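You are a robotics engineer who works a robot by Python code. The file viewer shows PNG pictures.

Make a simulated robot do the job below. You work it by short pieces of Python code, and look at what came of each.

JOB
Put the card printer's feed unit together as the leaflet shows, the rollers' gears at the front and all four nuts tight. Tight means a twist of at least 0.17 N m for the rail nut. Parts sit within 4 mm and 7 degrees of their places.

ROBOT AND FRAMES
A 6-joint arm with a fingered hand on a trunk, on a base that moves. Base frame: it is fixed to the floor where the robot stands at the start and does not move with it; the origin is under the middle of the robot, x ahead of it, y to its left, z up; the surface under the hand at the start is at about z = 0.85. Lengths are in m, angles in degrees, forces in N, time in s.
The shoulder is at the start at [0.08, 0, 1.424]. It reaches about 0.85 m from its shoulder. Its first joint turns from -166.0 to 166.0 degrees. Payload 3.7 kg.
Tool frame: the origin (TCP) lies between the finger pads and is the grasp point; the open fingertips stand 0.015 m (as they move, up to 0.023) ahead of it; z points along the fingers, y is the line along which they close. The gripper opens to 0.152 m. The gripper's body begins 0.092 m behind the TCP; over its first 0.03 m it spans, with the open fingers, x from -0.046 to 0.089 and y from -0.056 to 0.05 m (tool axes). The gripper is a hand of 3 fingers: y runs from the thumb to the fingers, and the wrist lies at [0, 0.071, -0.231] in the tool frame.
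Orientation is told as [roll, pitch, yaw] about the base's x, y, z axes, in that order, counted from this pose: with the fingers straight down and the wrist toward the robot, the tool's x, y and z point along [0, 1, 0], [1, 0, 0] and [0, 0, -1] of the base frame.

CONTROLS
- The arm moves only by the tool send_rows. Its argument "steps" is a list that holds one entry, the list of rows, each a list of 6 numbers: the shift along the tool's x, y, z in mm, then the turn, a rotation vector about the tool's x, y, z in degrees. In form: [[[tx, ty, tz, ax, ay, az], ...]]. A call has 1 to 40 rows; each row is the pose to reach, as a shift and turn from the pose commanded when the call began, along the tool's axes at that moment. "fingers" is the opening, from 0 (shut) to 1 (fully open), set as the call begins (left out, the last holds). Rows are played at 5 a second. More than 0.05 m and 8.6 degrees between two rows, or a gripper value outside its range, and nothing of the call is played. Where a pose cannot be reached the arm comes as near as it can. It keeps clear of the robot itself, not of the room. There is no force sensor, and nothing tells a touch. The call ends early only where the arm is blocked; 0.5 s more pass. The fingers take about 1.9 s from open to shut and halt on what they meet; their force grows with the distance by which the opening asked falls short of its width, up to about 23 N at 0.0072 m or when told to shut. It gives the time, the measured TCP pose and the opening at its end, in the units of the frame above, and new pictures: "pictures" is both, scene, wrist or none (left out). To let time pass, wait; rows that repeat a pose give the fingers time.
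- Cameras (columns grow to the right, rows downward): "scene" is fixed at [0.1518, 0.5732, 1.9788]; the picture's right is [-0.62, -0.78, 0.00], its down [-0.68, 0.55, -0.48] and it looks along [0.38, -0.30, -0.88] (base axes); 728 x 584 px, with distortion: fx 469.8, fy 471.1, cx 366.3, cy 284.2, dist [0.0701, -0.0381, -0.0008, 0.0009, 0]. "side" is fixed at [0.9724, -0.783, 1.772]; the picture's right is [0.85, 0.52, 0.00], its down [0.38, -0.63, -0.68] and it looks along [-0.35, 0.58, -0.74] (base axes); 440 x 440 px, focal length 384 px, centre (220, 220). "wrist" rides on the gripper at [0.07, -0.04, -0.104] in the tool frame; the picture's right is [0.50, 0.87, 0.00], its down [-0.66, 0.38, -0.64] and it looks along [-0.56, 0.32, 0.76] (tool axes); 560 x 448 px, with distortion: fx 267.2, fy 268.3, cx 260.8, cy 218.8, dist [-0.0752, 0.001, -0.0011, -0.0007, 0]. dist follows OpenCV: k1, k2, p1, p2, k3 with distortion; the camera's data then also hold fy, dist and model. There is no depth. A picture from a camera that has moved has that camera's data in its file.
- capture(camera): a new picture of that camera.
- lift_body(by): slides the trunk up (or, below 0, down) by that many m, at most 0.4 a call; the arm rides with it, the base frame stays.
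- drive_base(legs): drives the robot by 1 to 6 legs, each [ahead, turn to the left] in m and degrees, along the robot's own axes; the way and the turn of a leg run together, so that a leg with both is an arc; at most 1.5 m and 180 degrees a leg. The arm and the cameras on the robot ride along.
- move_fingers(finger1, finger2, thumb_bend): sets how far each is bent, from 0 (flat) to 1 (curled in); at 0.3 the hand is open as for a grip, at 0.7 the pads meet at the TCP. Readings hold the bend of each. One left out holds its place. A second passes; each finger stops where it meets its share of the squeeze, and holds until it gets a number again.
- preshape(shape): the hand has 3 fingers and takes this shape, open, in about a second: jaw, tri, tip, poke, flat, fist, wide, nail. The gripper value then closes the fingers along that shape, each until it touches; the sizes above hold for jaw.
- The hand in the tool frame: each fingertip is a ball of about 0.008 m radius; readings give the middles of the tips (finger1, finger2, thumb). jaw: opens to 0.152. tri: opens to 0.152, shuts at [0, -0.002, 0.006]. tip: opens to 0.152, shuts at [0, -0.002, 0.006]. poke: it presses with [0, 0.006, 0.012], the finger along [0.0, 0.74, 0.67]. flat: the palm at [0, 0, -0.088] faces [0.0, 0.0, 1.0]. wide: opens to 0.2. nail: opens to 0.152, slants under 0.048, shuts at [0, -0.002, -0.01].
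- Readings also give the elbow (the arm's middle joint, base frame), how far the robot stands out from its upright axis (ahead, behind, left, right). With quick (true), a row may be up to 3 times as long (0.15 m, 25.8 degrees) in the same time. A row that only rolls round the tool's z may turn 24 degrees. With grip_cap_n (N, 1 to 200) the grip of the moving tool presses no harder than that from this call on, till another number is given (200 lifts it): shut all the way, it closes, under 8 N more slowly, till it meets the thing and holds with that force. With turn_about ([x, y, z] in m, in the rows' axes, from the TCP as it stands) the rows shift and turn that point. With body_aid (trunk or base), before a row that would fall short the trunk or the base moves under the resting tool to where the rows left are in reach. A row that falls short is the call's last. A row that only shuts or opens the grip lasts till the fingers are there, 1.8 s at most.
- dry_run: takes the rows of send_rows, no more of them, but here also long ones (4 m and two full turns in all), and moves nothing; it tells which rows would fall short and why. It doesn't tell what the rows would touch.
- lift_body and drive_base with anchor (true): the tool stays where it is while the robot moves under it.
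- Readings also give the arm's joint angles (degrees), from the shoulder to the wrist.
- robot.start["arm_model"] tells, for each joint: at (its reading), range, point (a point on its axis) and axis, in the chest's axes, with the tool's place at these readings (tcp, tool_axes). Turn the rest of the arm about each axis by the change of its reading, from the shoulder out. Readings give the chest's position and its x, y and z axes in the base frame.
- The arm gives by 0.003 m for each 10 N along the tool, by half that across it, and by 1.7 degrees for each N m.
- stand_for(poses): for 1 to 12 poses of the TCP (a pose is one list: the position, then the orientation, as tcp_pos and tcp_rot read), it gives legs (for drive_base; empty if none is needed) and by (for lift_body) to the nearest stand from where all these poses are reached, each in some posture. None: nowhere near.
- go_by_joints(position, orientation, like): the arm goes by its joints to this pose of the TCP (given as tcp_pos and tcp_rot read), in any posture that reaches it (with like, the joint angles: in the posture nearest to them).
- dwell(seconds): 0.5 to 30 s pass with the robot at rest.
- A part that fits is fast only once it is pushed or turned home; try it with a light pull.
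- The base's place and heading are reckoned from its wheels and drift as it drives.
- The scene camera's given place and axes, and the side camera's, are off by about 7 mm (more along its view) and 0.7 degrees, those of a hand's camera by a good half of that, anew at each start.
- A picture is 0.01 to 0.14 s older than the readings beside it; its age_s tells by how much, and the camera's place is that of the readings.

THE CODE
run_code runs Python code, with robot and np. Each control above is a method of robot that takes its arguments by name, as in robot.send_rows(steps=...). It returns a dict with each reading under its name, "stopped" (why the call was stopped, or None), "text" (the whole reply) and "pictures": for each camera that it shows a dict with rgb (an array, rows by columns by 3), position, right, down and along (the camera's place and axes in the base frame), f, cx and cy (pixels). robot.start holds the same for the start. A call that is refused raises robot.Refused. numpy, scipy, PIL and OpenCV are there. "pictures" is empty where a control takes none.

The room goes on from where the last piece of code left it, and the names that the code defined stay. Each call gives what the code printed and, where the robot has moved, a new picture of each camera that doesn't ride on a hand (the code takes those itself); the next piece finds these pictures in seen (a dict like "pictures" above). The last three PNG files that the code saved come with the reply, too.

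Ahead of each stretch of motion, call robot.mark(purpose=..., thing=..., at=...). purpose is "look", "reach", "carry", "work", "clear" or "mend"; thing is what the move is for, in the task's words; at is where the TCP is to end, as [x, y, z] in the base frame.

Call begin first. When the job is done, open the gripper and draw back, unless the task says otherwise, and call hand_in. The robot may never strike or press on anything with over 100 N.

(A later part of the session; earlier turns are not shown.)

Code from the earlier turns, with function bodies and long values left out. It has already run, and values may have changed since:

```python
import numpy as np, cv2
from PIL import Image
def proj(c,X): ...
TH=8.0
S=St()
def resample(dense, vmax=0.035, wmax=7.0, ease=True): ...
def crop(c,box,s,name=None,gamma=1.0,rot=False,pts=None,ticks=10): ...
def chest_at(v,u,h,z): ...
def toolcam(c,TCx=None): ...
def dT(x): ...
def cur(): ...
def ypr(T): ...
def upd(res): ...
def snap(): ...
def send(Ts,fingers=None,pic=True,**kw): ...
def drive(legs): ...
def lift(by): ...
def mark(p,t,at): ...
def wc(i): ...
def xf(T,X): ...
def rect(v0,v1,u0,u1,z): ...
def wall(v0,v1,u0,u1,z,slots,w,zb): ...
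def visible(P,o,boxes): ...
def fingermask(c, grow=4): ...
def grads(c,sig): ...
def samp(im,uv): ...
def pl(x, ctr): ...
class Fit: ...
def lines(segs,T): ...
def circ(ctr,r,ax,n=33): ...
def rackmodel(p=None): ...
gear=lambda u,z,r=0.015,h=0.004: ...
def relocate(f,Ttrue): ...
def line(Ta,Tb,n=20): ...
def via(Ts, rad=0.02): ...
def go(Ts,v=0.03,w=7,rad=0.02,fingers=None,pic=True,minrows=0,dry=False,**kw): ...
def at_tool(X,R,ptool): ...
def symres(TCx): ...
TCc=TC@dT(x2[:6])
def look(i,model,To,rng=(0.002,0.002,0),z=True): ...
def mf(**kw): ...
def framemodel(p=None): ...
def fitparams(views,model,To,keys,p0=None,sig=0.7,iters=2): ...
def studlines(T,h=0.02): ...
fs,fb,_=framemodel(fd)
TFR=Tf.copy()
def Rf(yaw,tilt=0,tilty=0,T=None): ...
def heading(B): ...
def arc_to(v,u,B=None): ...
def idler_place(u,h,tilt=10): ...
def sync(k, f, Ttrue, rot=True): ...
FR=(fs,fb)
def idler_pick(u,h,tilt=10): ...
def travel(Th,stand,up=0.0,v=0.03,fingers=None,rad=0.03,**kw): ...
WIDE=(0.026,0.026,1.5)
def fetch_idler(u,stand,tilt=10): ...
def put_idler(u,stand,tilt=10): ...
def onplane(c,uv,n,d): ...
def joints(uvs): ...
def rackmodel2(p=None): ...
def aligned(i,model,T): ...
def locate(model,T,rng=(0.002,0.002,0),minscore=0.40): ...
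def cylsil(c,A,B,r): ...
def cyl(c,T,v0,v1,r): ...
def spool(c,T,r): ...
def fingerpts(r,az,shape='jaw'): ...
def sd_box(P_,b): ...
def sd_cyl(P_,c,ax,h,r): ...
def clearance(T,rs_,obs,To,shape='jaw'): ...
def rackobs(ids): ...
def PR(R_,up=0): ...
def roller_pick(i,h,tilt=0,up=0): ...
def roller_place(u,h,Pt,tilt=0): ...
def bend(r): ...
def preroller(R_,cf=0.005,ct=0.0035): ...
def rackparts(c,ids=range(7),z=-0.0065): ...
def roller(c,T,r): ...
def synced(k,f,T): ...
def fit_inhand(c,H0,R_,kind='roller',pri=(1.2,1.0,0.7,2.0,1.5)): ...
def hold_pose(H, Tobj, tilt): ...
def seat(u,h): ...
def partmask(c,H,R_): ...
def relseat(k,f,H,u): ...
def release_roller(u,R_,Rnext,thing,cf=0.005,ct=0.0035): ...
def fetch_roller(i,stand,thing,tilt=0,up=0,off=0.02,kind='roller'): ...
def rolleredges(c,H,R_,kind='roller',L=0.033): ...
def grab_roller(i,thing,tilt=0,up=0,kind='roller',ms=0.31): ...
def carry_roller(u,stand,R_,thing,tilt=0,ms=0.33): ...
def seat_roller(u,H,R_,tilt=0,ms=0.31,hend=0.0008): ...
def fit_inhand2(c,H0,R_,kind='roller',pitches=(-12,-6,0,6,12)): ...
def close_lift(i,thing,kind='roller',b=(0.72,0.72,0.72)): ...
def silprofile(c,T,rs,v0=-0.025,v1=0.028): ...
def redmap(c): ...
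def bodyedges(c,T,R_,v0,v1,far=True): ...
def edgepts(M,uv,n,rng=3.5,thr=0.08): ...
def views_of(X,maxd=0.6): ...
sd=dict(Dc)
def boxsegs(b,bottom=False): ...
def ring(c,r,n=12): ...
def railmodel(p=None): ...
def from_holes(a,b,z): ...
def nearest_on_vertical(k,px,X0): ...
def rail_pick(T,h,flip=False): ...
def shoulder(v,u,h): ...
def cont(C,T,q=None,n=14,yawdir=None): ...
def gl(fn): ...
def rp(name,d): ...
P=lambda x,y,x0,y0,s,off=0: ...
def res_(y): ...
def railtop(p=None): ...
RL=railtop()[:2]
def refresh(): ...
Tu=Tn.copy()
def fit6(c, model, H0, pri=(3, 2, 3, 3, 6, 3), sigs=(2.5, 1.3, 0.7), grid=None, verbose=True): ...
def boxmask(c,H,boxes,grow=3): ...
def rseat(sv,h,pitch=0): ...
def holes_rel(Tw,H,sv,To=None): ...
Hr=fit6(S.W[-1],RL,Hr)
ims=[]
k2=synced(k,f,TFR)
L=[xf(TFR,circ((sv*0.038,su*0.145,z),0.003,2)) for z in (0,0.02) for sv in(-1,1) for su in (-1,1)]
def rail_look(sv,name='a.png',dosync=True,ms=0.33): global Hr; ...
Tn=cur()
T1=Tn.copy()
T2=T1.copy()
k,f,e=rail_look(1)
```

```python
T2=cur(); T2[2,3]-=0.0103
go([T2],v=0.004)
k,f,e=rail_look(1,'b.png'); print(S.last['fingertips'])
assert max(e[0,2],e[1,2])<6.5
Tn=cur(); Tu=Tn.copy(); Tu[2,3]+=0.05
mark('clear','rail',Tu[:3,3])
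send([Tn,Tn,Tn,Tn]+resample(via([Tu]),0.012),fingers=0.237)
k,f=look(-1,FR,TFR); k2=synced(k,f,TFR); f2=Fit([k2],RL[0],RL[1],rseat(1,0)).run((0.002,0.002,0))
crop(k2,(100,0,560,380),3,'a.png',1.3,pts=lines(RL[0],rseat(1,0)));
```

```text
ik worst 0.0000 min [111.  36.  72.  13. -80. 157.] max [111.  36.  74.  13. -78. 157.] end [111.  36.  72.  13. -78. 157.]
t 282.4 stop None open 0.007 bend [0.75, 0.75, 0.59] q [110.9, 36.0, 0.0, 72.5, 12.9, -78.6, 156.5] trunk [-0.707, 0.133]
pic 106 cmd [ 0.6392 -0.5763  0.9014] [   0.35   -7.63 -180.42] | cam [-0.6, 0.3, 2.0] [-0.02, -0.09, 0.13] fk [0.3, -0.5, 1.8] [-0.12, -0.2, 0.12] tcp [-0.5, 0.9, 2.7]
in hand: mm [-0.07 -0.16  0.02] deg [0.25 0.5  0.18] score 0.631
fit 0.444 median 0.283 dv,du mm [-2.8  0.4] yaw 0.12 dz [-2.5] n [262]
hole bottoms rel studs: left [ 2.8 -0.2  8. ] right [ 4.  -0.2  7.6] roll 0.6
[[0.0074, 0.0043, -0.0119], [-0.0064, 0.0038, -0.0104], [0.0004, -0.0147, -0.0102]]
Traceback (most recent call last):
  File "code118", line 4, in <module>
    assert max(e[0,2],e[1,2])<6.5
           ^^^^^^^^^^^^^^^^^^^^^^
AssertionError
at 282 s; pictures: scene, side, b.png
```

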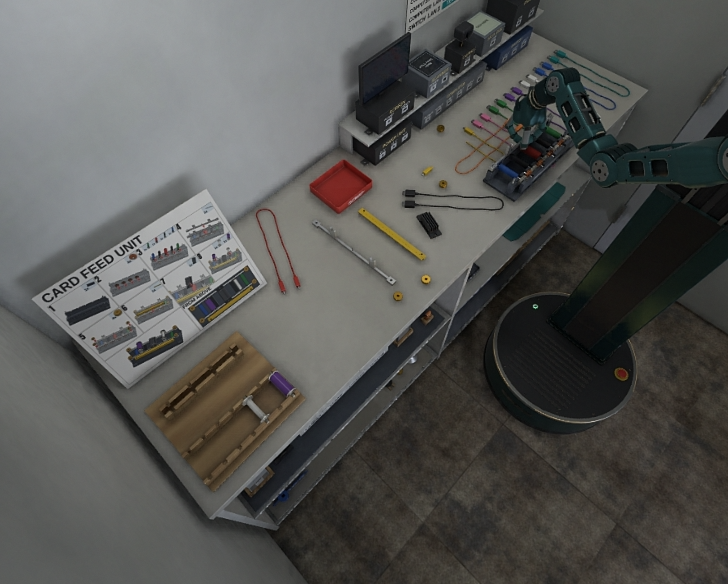

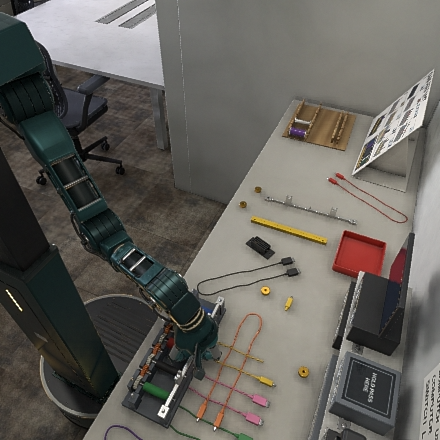

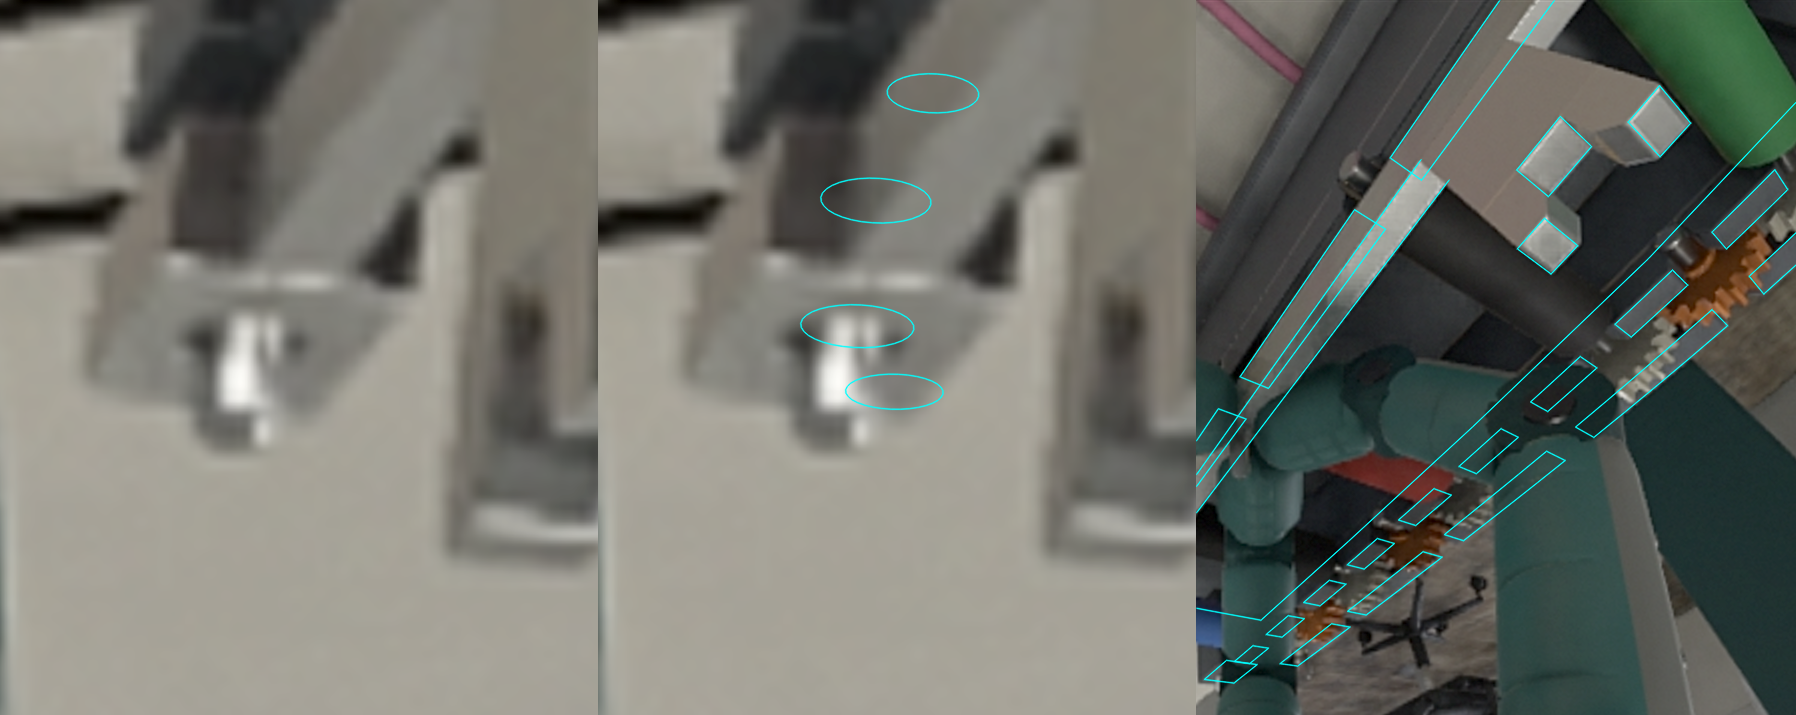

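```python
Tn=cur(); Tu=Tn.copy(); Tu[2,3]+=0.055
mark('clear','rail',Tu[:3,3])
send([Tn,Tn,Tn,Tn]+resample(via([Tu]),0.012),fingers=0.237)
k=wc(-1); f2=Fit([k],RL[0],RL[1],rseat(1,0)).run((0.002,0.002,0))
crop(k,(100,0,560,380),3,'a.png',1.3,pts=lines(RL[0],rseat(1,0)));
sd['rgb']=robot.capture(camera='side')['pictures']['side']['rgb']; crop(sd,(110,280,250,430),7,'b.png',1.3);
```

```text
t 286.1 stop None open 0.0357 bend [0.66, 0.65, 0.53] q [110.9, 38.7, 0.0, 79.4, 12.6, -87.9, 158.7] trunk [-0.707, 0.133]
pic 107 cmd [ 0.6392 -0.5763  0.9564] [   0.35   -7.63 -180.42] | cam [-0.3, -0.4, -0.0] [0.03, -0.27, -0.02] fk [0.2, -0.6, 0.4] [-0.17, -0.18, 0.04] tcp [-0.8, -0.4, 1.2]
fit 0.686 median 0.233 dv,du mm [1.  0.9] yaw -0.22 dz [3.] n [141]
at 286 s; pictures: scene, side, a.png, b.png
```

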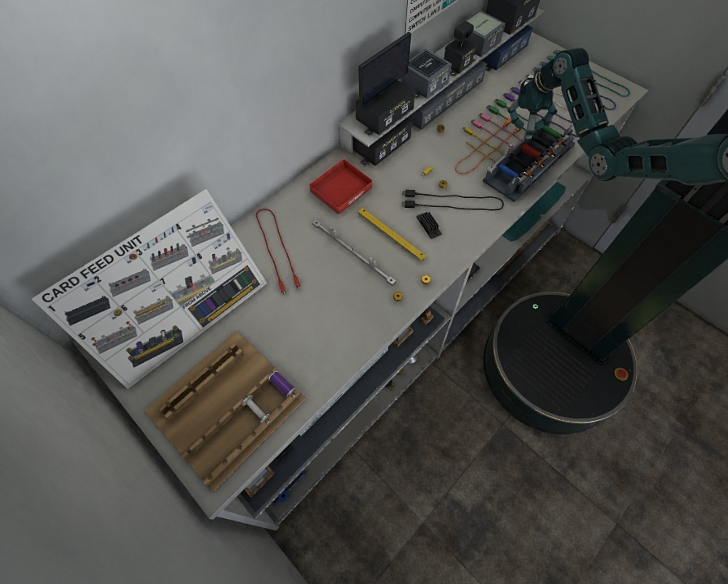

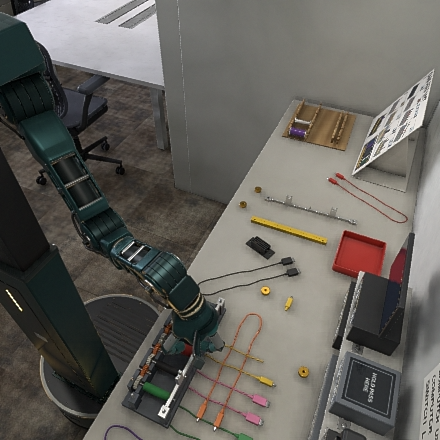

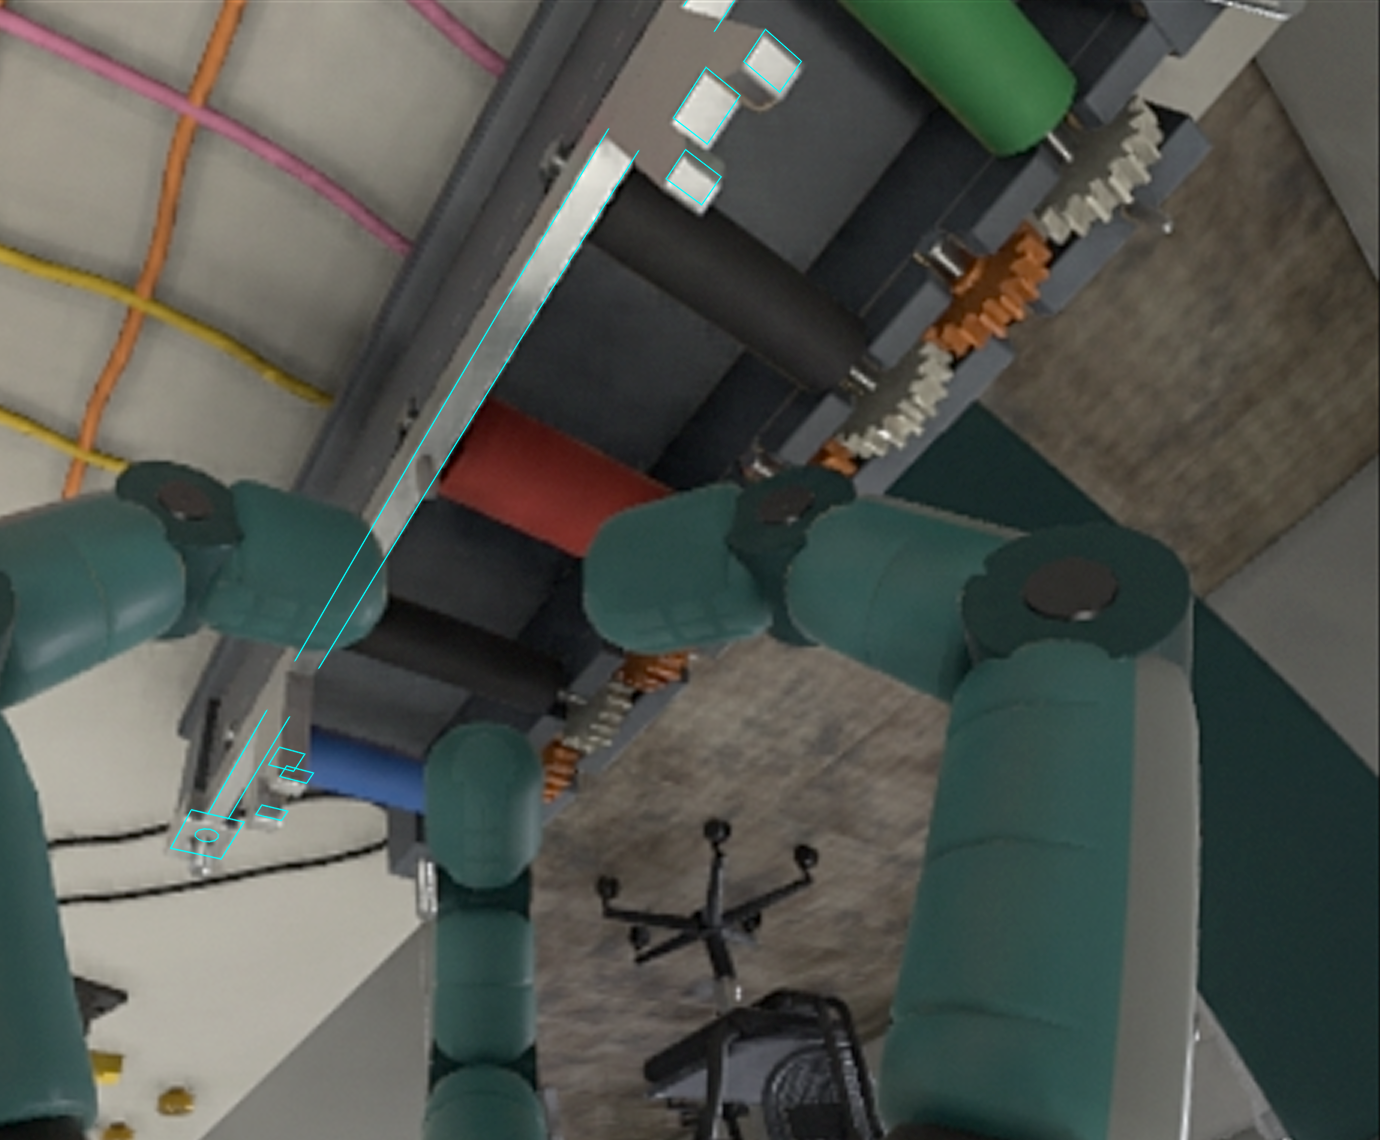

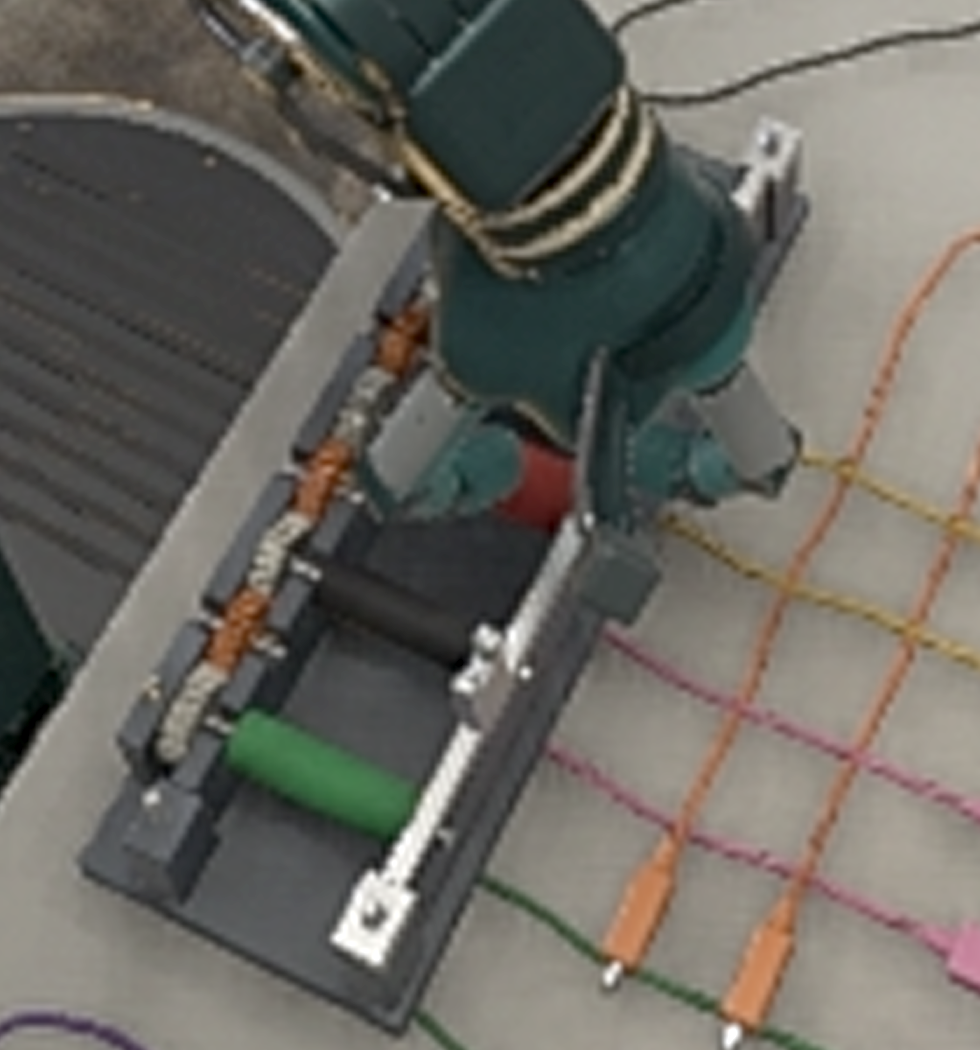

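```python
k=wc(-1); boxmask(S.W[-1],np.linalg.inv(k['Tw'])@rseat(1,0),RL[1]); k,f=look(-1,FR,TFR); k2=synced(k,f,TFR)
H_=fit6(k,RL,np.linalg.inv(k2['Tw'])@rseat(1,0),pri=(3,3,4,3,6,3)); holes_rel(k2['Tw'],H_,1)
L=[xf(TFR,circ((0.038,0.145,z),0.003,2)) for z in (0.02,)]+[xf(TFR,circ((0.038,0.145,z),0.0035,2)) for z in (0.0083,)]
box=(145,250,205,305)
Image.fromarray(np.hstack([crop(k2,box,15,None,1.2),crop(k2,box,15,None,1.2,pts=L+lines(rect(0.03,0.046,0.134,0.156,0)+rect(0.03,0.046,0.134,0.156,0.0083),TFR))])).save('a.png')
box=(220,20,330,180)
Image.fromarray(np.hstack([crop(k2,box,7,None,1.5),crop(k2,box,7,None,1.5,pts=lines(fs,TFR)+lines([((0.041,-0.13,z),(0.041,0,z)) for z in (0,0.0085)],TFR))])).save('b.png')
```

```text
fit 0.445 median 0.263 dv,du mm [1.1 1.1] yaw 0.12 dz [1.5] n [307]
Traceback (most recent call last):
  File "code112", line 12, in fit6
    r=minimize(ob,y/sc,method='Nelder-Mead',options=dict(initial_simplex=np.vstack([y/sc,y/sc+0.8*np.eye(6)]),xatol=0.01,fatol=1e-7,maxiter=3000)); y=r.x*sc
  File "code112", line 11, in <lambda>
    ob=lambda z:-F.score(Mx(z*sc),sig)+0.003*np.sum((z*sc/np.array(pri))**2)
                 ~~~~~~~^^^^^^^^^^^^^^
  File "code24", line 72, in score
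    g=np.sqrt(((samp(G[sig][0],uv)*n[:,:1]+samp(G[sig][1],uv)*n[:,1:])**2).sum(1))
                ~~~~^^^^^^^^^^^^^^
  File "code24", line 50, in samp
    def samp(im,uv): return cv2.remap(im,uv[:,0].astype(np.float32)[None],uv[:,1].astype(np.float32)[None],cv2.INTER_CUBIC)[0]
                            ~~~~~~~~~^^^^^^^^^^^^^^^^^^^^^^^^^^^^^^^^^^^^^^^^^^^^^^^^^^^^^^^^^^^^^^^^^^^^^^^^^^^^^^^^^^^^^^
cv2.error: OpenCV(4.12.0) /io/opencv/modules/imgproc/src/imgwarp.cpp:1703: error: (-215:Assertion failed) !_map1.empty() in function 'remap'
at 286 s; pictures: none, as the robot has not moved
```

```python
_fit6=fit6
def fit6(c,*a,**kw):
    c={k_:v_ for k_,v_ in c.items() if k_!='extra'}; return _fit6(c,*a,**kw)
H_=fit6(k,RL,np.linalg.inv(k2['Tw'])@rseat(1,0),pri=(3,3,4,3,6,3)); holes_rel(k2['Tw'],H_,1)
L=[xf(TFR,circ((0.038,0.145,z),0.003,2)) for z in (0.02,)]+[xf(TFR,circ((0.038,0.145,z),0.0035,2)) for z in (0.0083,)]
box=(145,250,205,305)
Image.fromarray(np.hstack([crop(k2,box,15,None,1.2),crop(k2,box,15,None,1.2,pts=L+lines(rect(0.03,0.046,0.134,0.156,0)+rect(0.03,0.046,0.134,0.156,0.0083),TFR))])).save('a.png')
box=(220,20,330,180)
Image.fromarray(np.hstack([crop(k2,box,7,None,1.5),crop(k2,box,7,None,1.5,pts=lines(fs,TFR)+lines([((0.041,-0.13,z),(0.041,0,z)) for z in (0,0.0085)],TFR))])).save('b.png')
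```

```text
in hand: mm [ 0.29 -0.58  2.15] deg [-0.41  0.16 -0.25] score 0.685
hole bottoms rel studs: left [ 0.9 -0.6  1.1] right [-0.4 -0.6  3.2] roll 0.2
at 286 s; pictures: a.png, b.png
```

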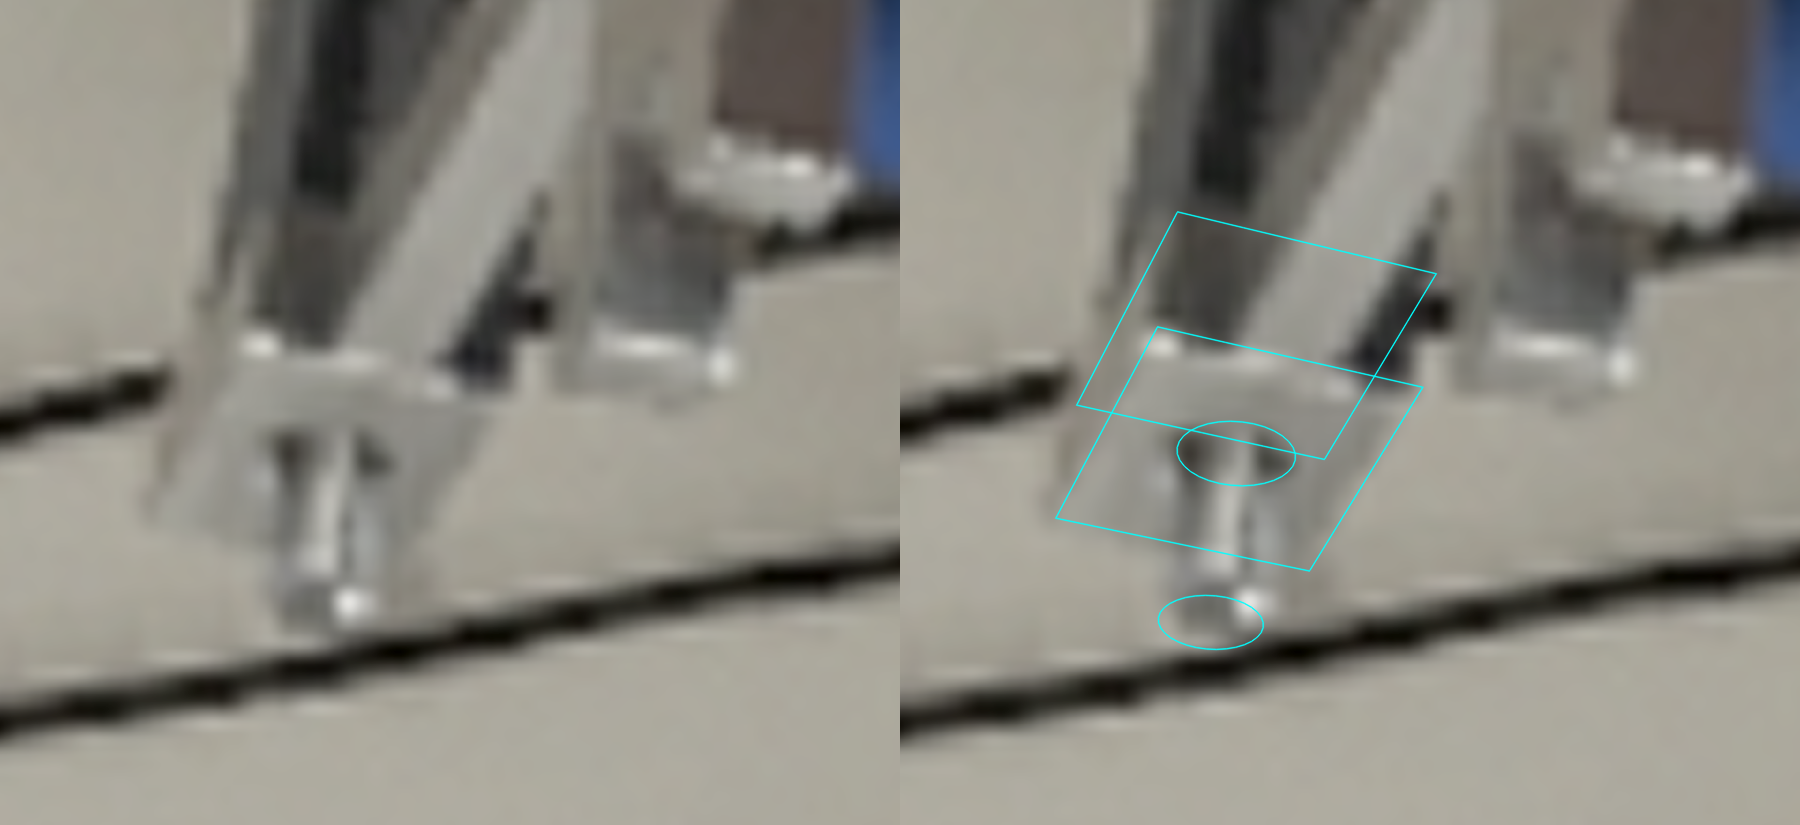

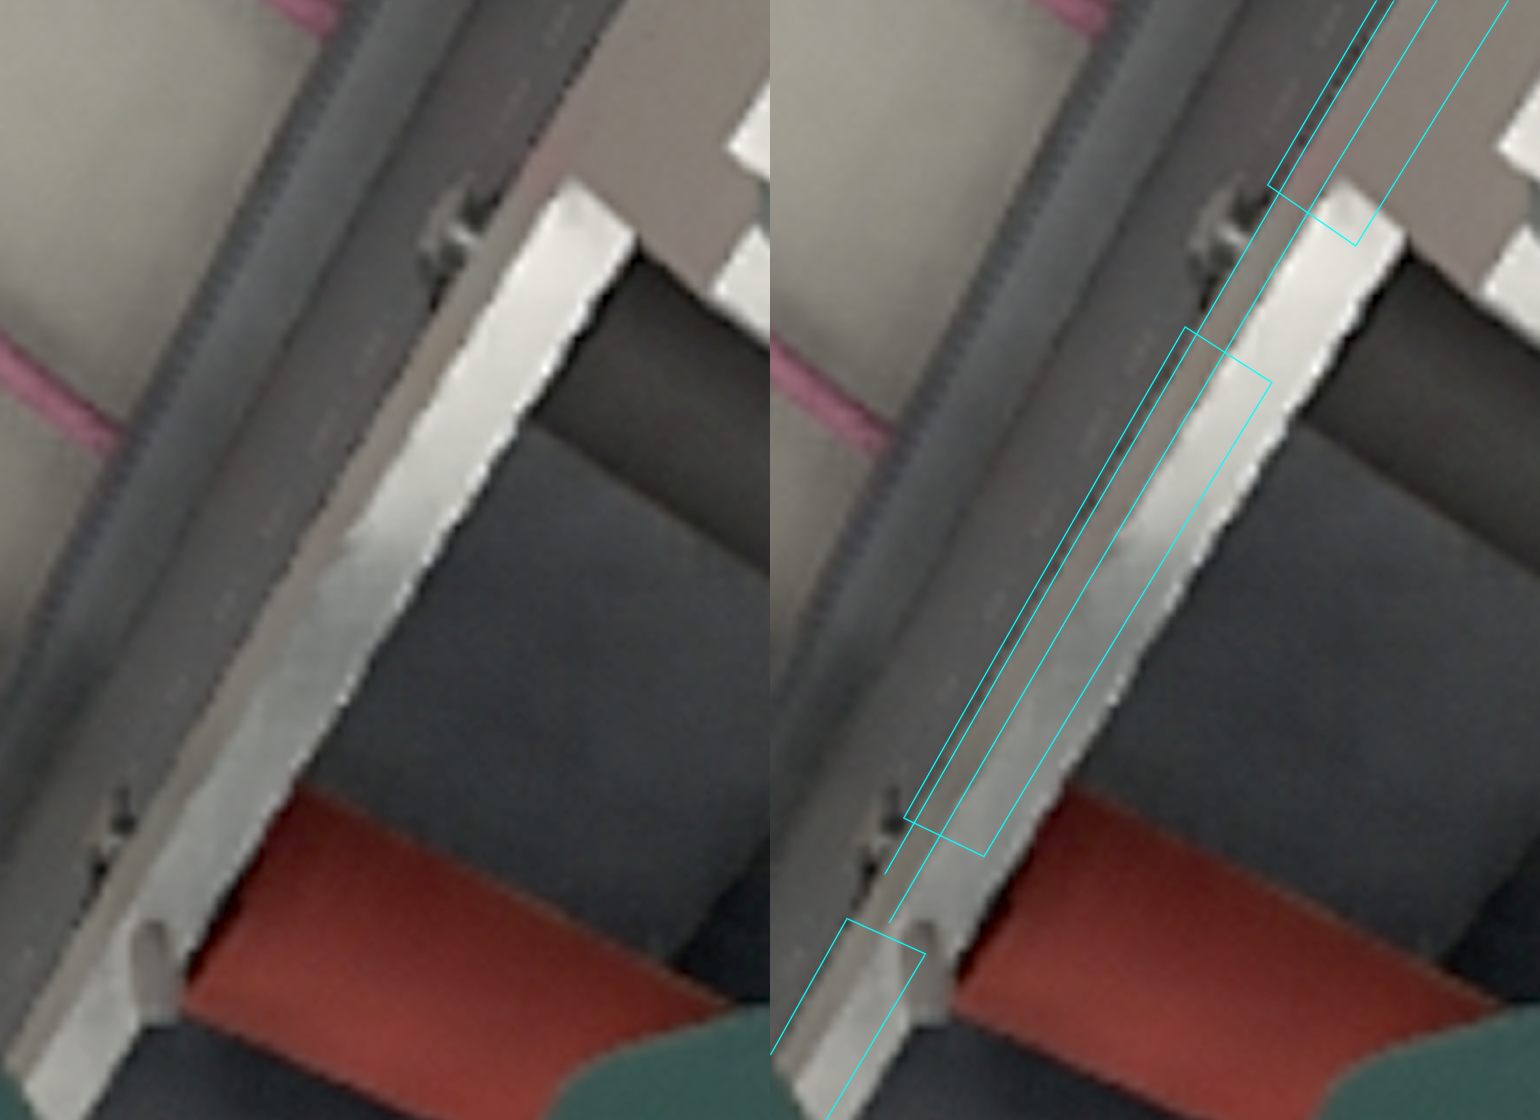

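```python
RB=np.linalg.inv(TFR)@k2['Tw']@H_   # back rail as seen, in the frame's axes
def tsegs(M,sg): return [(tuple(xf(M,np.array(a,float))),tuple(xf(M,np.array(b,float)))) for a,b in sg]
def tboxes(dv,bx,dz=0): return [(b[0]+dv,b[1]+dv,b[2],b[3],b[4]+dz,b[5]+dz) for b in bx]
nb=[s for s in fs if not(min(s[0][0],s[1][0])>0.02 and abs(s[0][2])<1e-6)]
FR1=(nb+tsegs(RB,RL[0]),list(fb)+tboxes(0.038,RL[1]))
S.W[-1].pop('extra',None); look(-1,FR1,TFR)
TR1=from_holes((0.9208,0.042),(0.6322,0.0363),0.8515); print(ypr(rail_pick(TR1,0.01)))
for st in [(0.19,-0.15),(0.19,-0.08),(0.2,-0.02)]:
    leg,Bn=arc_to(*st); hd=heading(Bn)-TH; print(st,round(hd,1),[cont(shoulder(*st,hd),rail_pick(TR1,h)) for h in (0.005,0.1,0.14)])
```

```text
fit 0.533 median 0.258 dv,du mm [1.  1.2] yaw 0.14 dz [1.4] n [450]
[  0.     0.   -88.87]
(0.19, -0.15) 78.7 [([75, 64, 2, 41, -69, 77], 0.0291), ([75, 59, 32, 40, -89, 93], 0.0), ([75, 59, 42, 40, -96, 99], 0.0)]
(0.19, -0.08) 81.5 [([85, 54, 26, 38, -84, 80], 0.0311), ([85, 61, 27, 40, -92, 86], 0.0), ([85, 60, 39, 41, -100, 92], 0.0)]
(0.2, -0.02) 80.5 [([90, 53, 26, 38, -88, 76], 0.0264), ([90, 59, 33, 40, -98, 83], 0.0), ([90, 58, 43, 41, -105, 89], 0.0)]
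at 286 s; pictures: none, as the robot has not moved
```

```python
for st in [(0.2,-0.15),(0.2,-0.08),(0.2,-0.02)]:
    leg,Bn=arc_to(*st); hd=heading(Bn)-TH
    print(st,round(hd,1),cont(shoulder(*st,hd),rail_pick(TR1,0.165)),[cont(chest_at(*st,hd,S.zc-0.07),rail_pick(TR1,h)) for h in (0.005,0.095)])
print(S.last['text'])
```

```text
(0.2, -0.15) 75.0 ([71, 55, 54, 41, -103, 105], 0.0) [([71, 54, 38, 40, -90, 94], 0.0), ([71, 55, 54, 41, -103, 105], 0.0)]
(0.2, -0.08) 78.5 ([82, 56, 52, 42, -107, 99], 0.0) [([82, 56, 34, 40, -93, 87], 0.0), ([82, 56, 52, 42, -107, 99], 0.0)]
(0.2, -0.02) 80.5 ([90, 59, 46, 42, -108, 92], 0.0) [([90, 62, 21, 39, -91, 77], 0.0), ([90, 59, 46, 42, -108, 92], 0.0)]
time_s: 286.1
tcp_pos: [0.712, -0.425, 0.9576]
tcp_rot: [0.2, -7.4, -171.1]
opening: 0.0357
shape: nail
bend: [0.66, 0.65, 0.53]
fingertips: [[0.0227, 0.0121, -0.0108], [-0.0236, 0.0133, -0.0098], [0.0001, -0.0261, -0.0102]]
joint angles: [110.9, 38.7, 0.0, 79.4, 12.6, -87.9, 158.7]
elbow: [0.4325, -0.3643, 1.1023]
joints allow a turn about the tool's z of: [10.0, -90.0]
trunk travel left (down, up): [-0.707, 0.133]
robot x, y, heading: [0.21, -0.3836, 95.6]
stands out: [0.268, 0.268, 0.304, 0.58]
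chest position: [0.2079, -0.382, 1.3474]
chest axes: [[-0.0985, 0.9951, 0.0001], [-0.9951, -0.0985, 0.0002], [0.0002, 0.0, 1.0]]
at 286 s; pictures: none, as the robot has not moved
```

```python
mark('reach','rail',rail_pick(TR1,0.006)[:3,3])
Th=rail_pick(TR1,0.165); leg,Bn=arc_to(0.2,-0.10)
T1=cur(); T1[2,3]+=0.03
go([T1,S.B@np.linalg.inv(Bn)@Th],v=0.03,rad=0.03,pic=False)
drive([leg]); lift(-0.07); snap(); print(S.last['chest position'])
k,f=look(-1,RL,TR1,WIDE)
crop(k,(0,0,560,448),3,'a.png',1.2,pts=lines(RL[0],f.T));
```

```text
ik worst 0.0000 min [  79.   40.   53.   12. -106.  101.] max [111.  56.  85.  42. -90. 159.] end [  79.   56.   53.   42. -106.  101.]
t 290.1 stop None open 0.0357 bend [0.66, 0.65, 0.53] q [78.6, 55.6, 0.0, 54.3, 41.8, -106.2, 101.4] trunk [-0.707, 0.133]
t 292.2 stop None open 0.0357 bend [0.66, 0.65, 0.53] q [78.6, 55.6, 0.0, 54.2, 41.7, -106.1, 101.5] trunk [-0.707, 0.133]
base [ 0.2026 -0.0936  0.    ] 77.82 [0.2026, -0.0259, 87.2]
t 293.6 stop None open 0.0357 bend [0.66, 0.65, 0.53] q [78.6, 55.6, 0.0, 54.2, 41.8, -106.2, 101.5] trunk [-0.637, 0.203]
pic 108 cmd [0.7786 0.0466 0.9365] [  0.     0.   -88.66] | cam [-2.1, 1.2, 1.8] [-0.13, 0.19, -0.26] fk [0.2, 0.7, 1.2] [-0.16, 0.14, -0.19] tcp [-0.3, 0.3, 2.4]
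[0.2012, -0.0239, 1.2758]
fit 0.551 median 0.143 dv,du mm [10.2  0.1] yaw 0.19 dz [0.7] n [263]
at 294 s; pictures: scene, side, a.png
```

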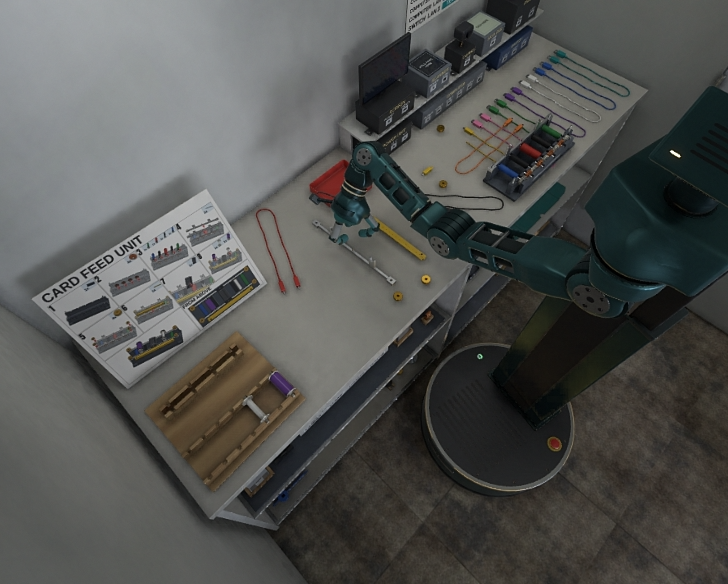

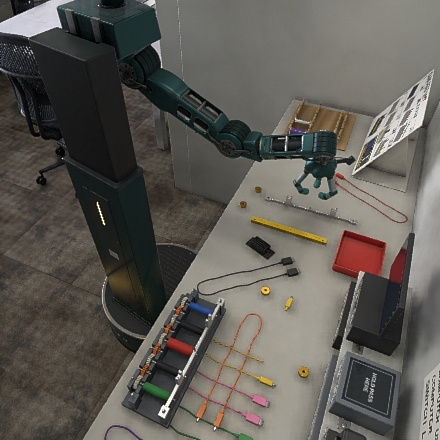

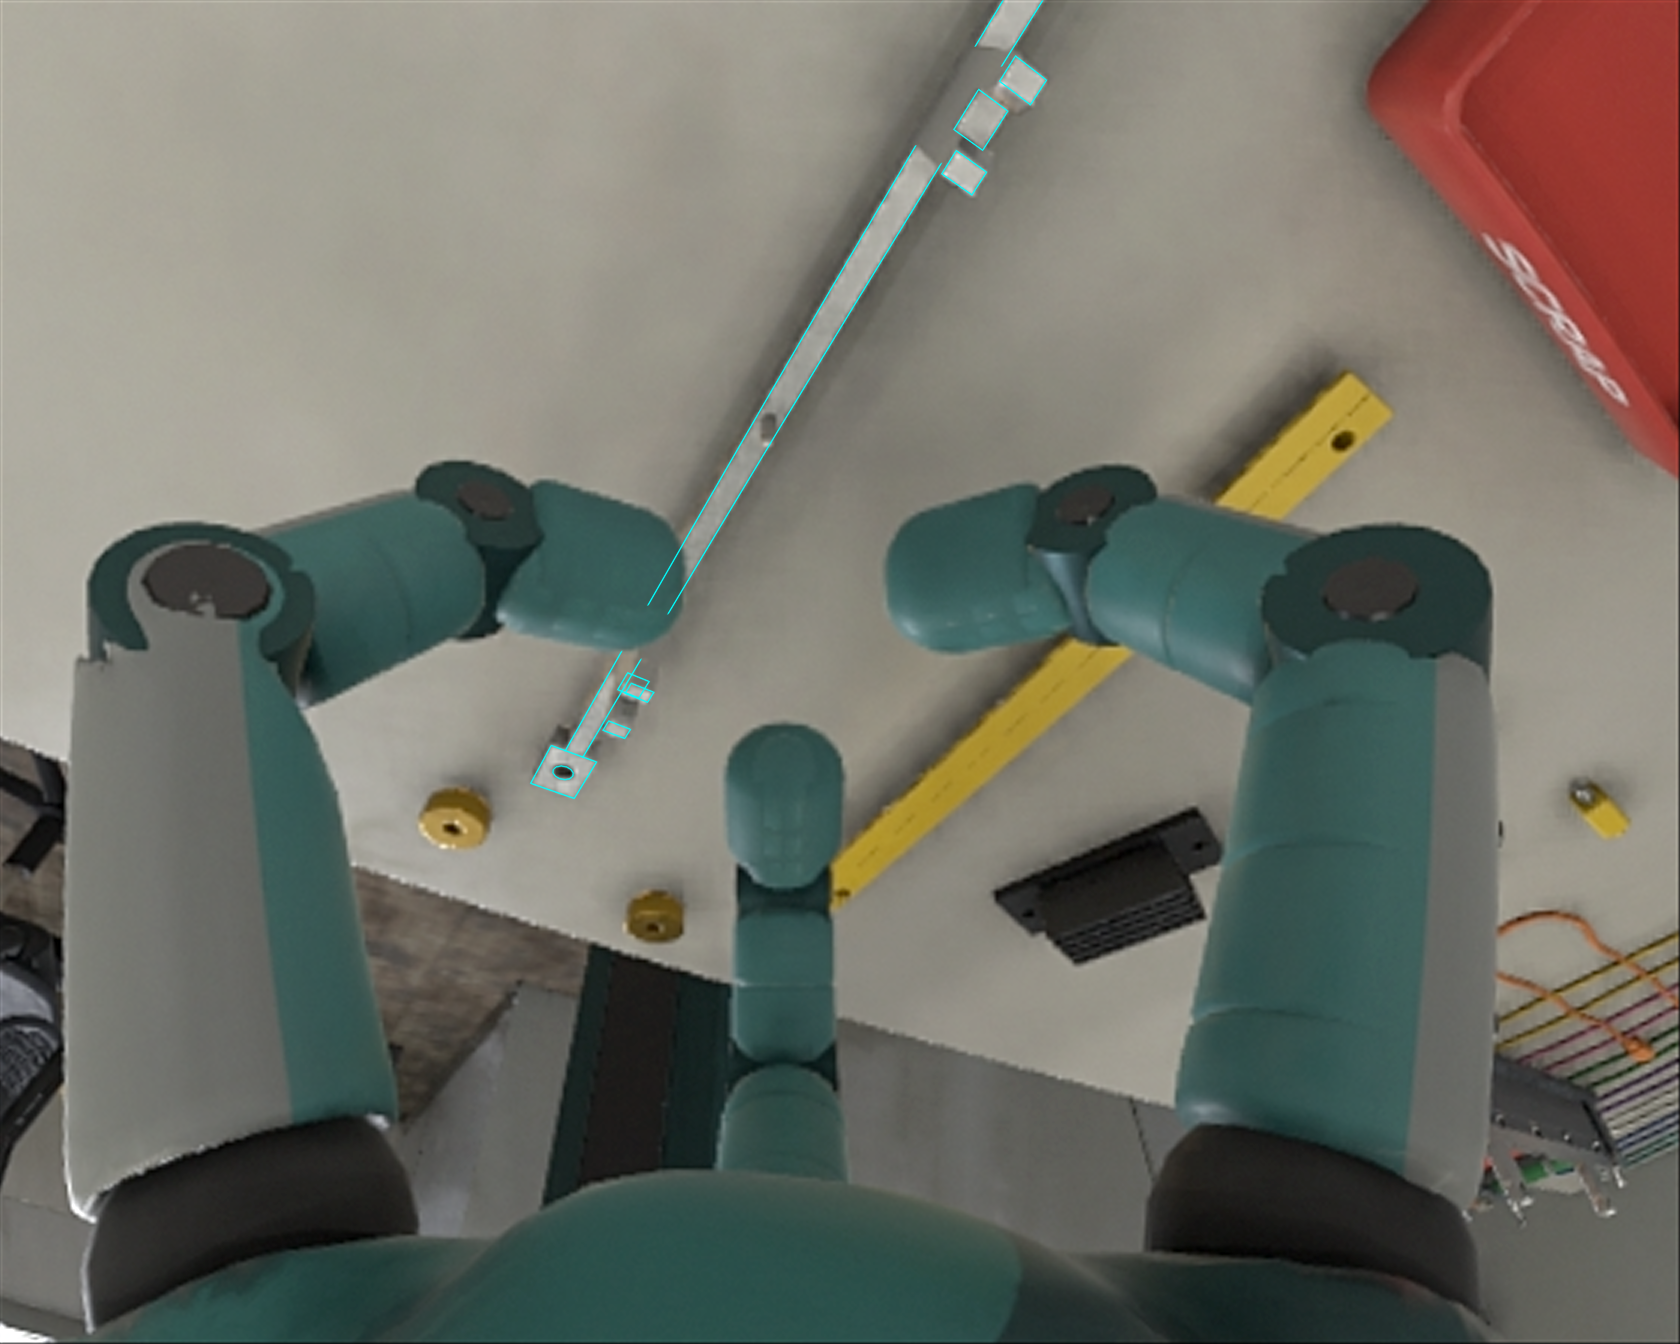

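```python
sync(k,f,TR1)
go([rail_pick(TR1,0.06),rail_pick(TR1,0.028)],v=0.022)
k,f=look(-1,RL,TR1); sync(k,f,TR1)
go([rail_pick(TR1,0.0045)],v=0.006)
k,f=look(-1,RL,TR1); print(S.last['fingertips']); print('tips rel rail',np.round(xf(np.linalg.inv(f.T)@k['Tw'],k['tips'])*1e3,1).tolist())
crop(k,(120,0,490,380),3,'a.png',1.3,pts=lines(RL[0],f.T));
```

```text
base [ 0.2025 -0.102   0.    ] 77.62 object seen higher by mm 0.7
sync shift mm [-0.6  0.6  0.3] [-0.15  0.17 -0.23]
ik worst 0.0000 min [  79.   53.   44.   40. -105.   93.] max [ 79.  55.  53.  42. -97. 101.] end [ 79.  53.  44.  40. -97.  93.]
t 295.0 stop None open 0.0357 bend [0.66, 0.65, 0.53] q [78.3, 53.1, 0.0, 44.8, 40.1, -97.0, 93.8] trunk [-0.637, 0.203]
pic 109 cmd [0.7765 0.0382 0.8695] [  0.     0.   -88.87] | cam [-0.4, 0.8, 0.6] [0.05, 0.18, -0.28] fk [1.3, -0.1, 0.7] [-0.16, 0.21, -0.22] tcp [0.0, 0.9, -0.2]
fit 0.461 median 0.188 dv,du mm [ 0.2 -0.5] yaw -0.09 dz [1.7] n [245]
base [ 0.2022 -0.1031  0.    ] 77.72 object seen higher by mm 1.7
sync shift mm [ 0.3  0.3 -1.2] [-0.06  0.2  -0.25]
ik worst 0.0000 min [ 78.  53.  38.  40. -96.  90.] max [ 79.  54.  44.  40. -93.  93.] end [ 79.  54.  38.  40. -93.  90.]
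t 296.3 stop None open 0.036 bend [0.66, 0.65, 0.53] q [78.6, 54.5, 0.0, 37.0, 40.2, -92.9, 89.3] trunk [-0.637, 0.203]
pic 110 cmd [0.7765 0.0382 0.846 ] [  0.     0.   -88.87] | cam [-0.4, 0.1, 1.8] [0.4, -0.02, 0.33] fk [-0.1, -0.4, 2.6] [0.29, -0.13, 0.39] tcp [-1.2, -0.5, 2.6]
fit 0.525 median 0.191 dv,du mm [ 0.8 -0. ] yaw -0.06 dz [0.2] n [192]
[[0.0227, 0.0121, -0.0108], [-0.0236, 0.0133, -0.0098], [0.0001, -0.0261, -0.0102]]
tips rel rail [[-14.0, -22.9, 6.4], [-15.5, 23.4, 5.6], [24.1, -0.0, 6.0]]
at 296 s; pictures: scene, side, a.png
```

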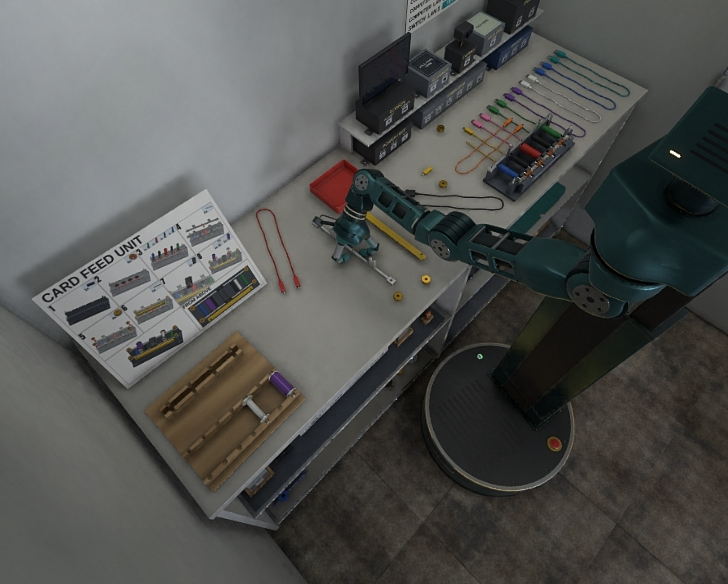

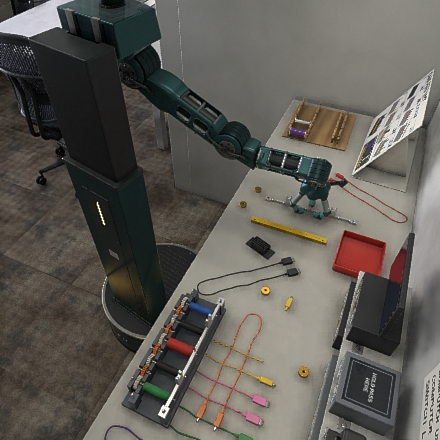

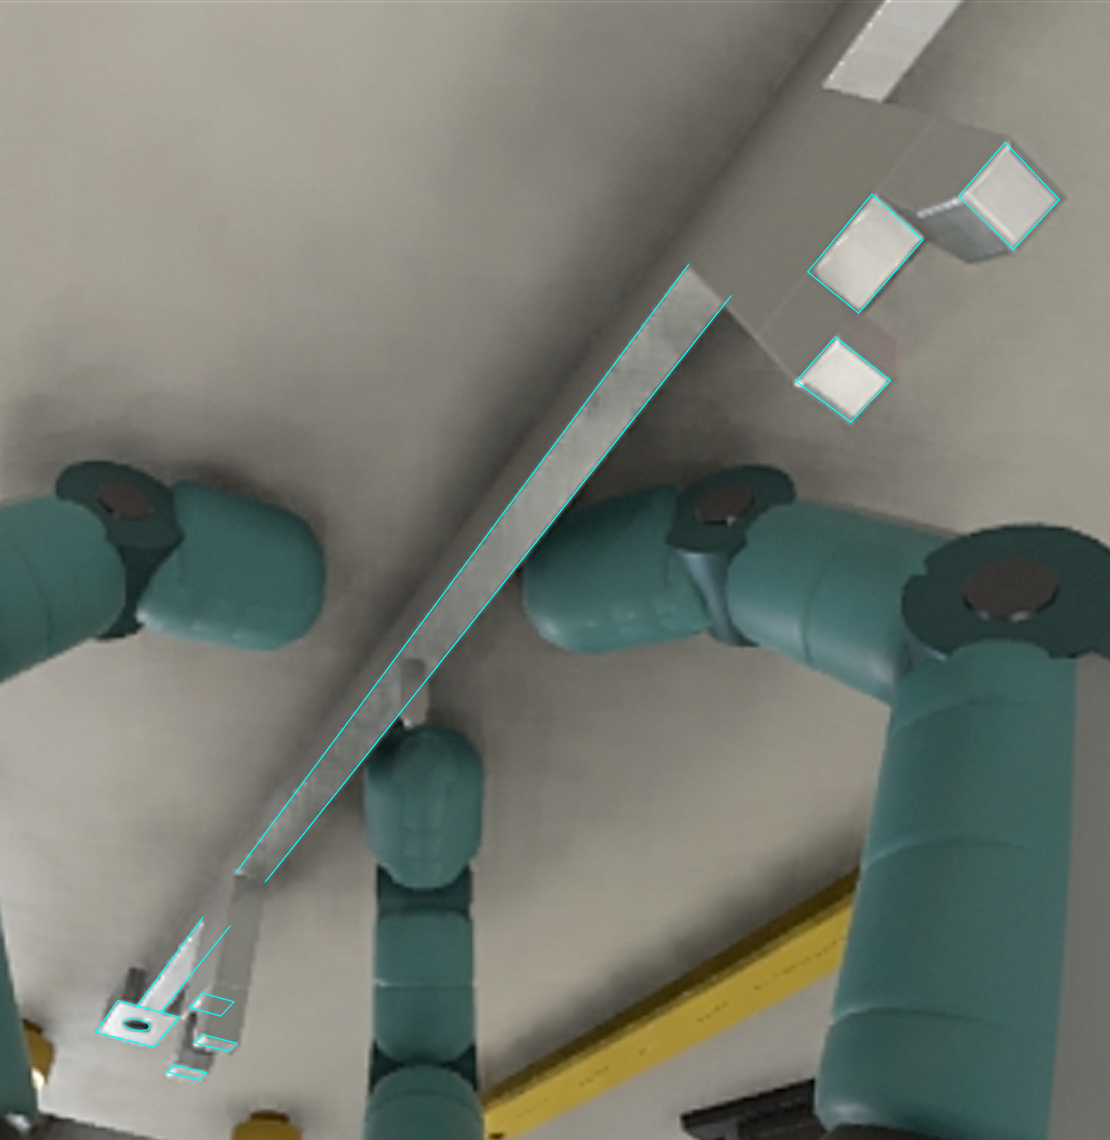

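```python
Hr0=np.linalg.inv(k['Tw'])@f.T
Tn=cur(); send([Tn]*3,fingers=0,grip_cap_n=6,pic=False); print(S.last['fingertips'])
Tu=Tn.copy(); Tu[2,3]+=0.035
mark('carry','rail',Tu[:3,3])
send([Tn,Tn,Tn]+resample(via([Tu]),0.007),grip_cap_n=14); print(S.last['fingertips'])
Hr=fit6(S.W[-1],RL,Hr0,pri=(8,3,3,3,12,3),grid=[[0,0,0,0,0,0],[6,0,0,0,-8,0],[3,0,0,0,0,0],[6,0,0,0,0,0],[3,0,0,0,8,0]]); kt=toolcam(S.W[-1],TCc)
crop(kt,(120,0,490,380),3,'a.png',1.3,pts=lines(RL[0],Hr)); print(np.round(xf(np.linalg.inv(Hr),kt['tips'])*1e3,1).tolist())
```

```text
t 297.6 stop None open 0.0085 bend [0.73, 0.73, 0.6] q [78.6, 54.5, 0.0, 37.2, 40.2, -92.9, 89.4] trunk [-0.637, 0.203]
[[0.0094, 0.0061, -0.0085], [-0.012, 0.0066, -0.0102], [-0.0004, -0.0132, -0.0095]]
t 300.0 stop None open 0.0064 bend [0.75, 0.75, 0.59] q [78.5, 53.9, 0.0, 45.6, 40.7, -98.9, 94.6] trunk [-0.637, 0.203]
pic 111 cmd [0.7765 0.0382 0.881 ] [  0.     0.   -88.87] | cam [-0.1, -0.1, 0.5] [0.32, -0.04, 0.35] fk [0.6, 0.1, 1.2] [0.27, -0.1, 0.37] tcp [-0.4, -0.3, 2.4]
[[0.0076, 0.0043, -0.0105], [-0.0072, 0.0043, -0.0122], [0.0001, -0.0143, -0.0104]]
in hand: mm [4.94 1.74 0.4 ] deg [ 0.7  -7.83  0.51] score 0.46
[[-10.4, -9.3, 7.4], [-10.2, 5.5, 9.0], [8.0, -1.8, 4.7]]
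at 300 s; pictures: scene, side, a.png
```

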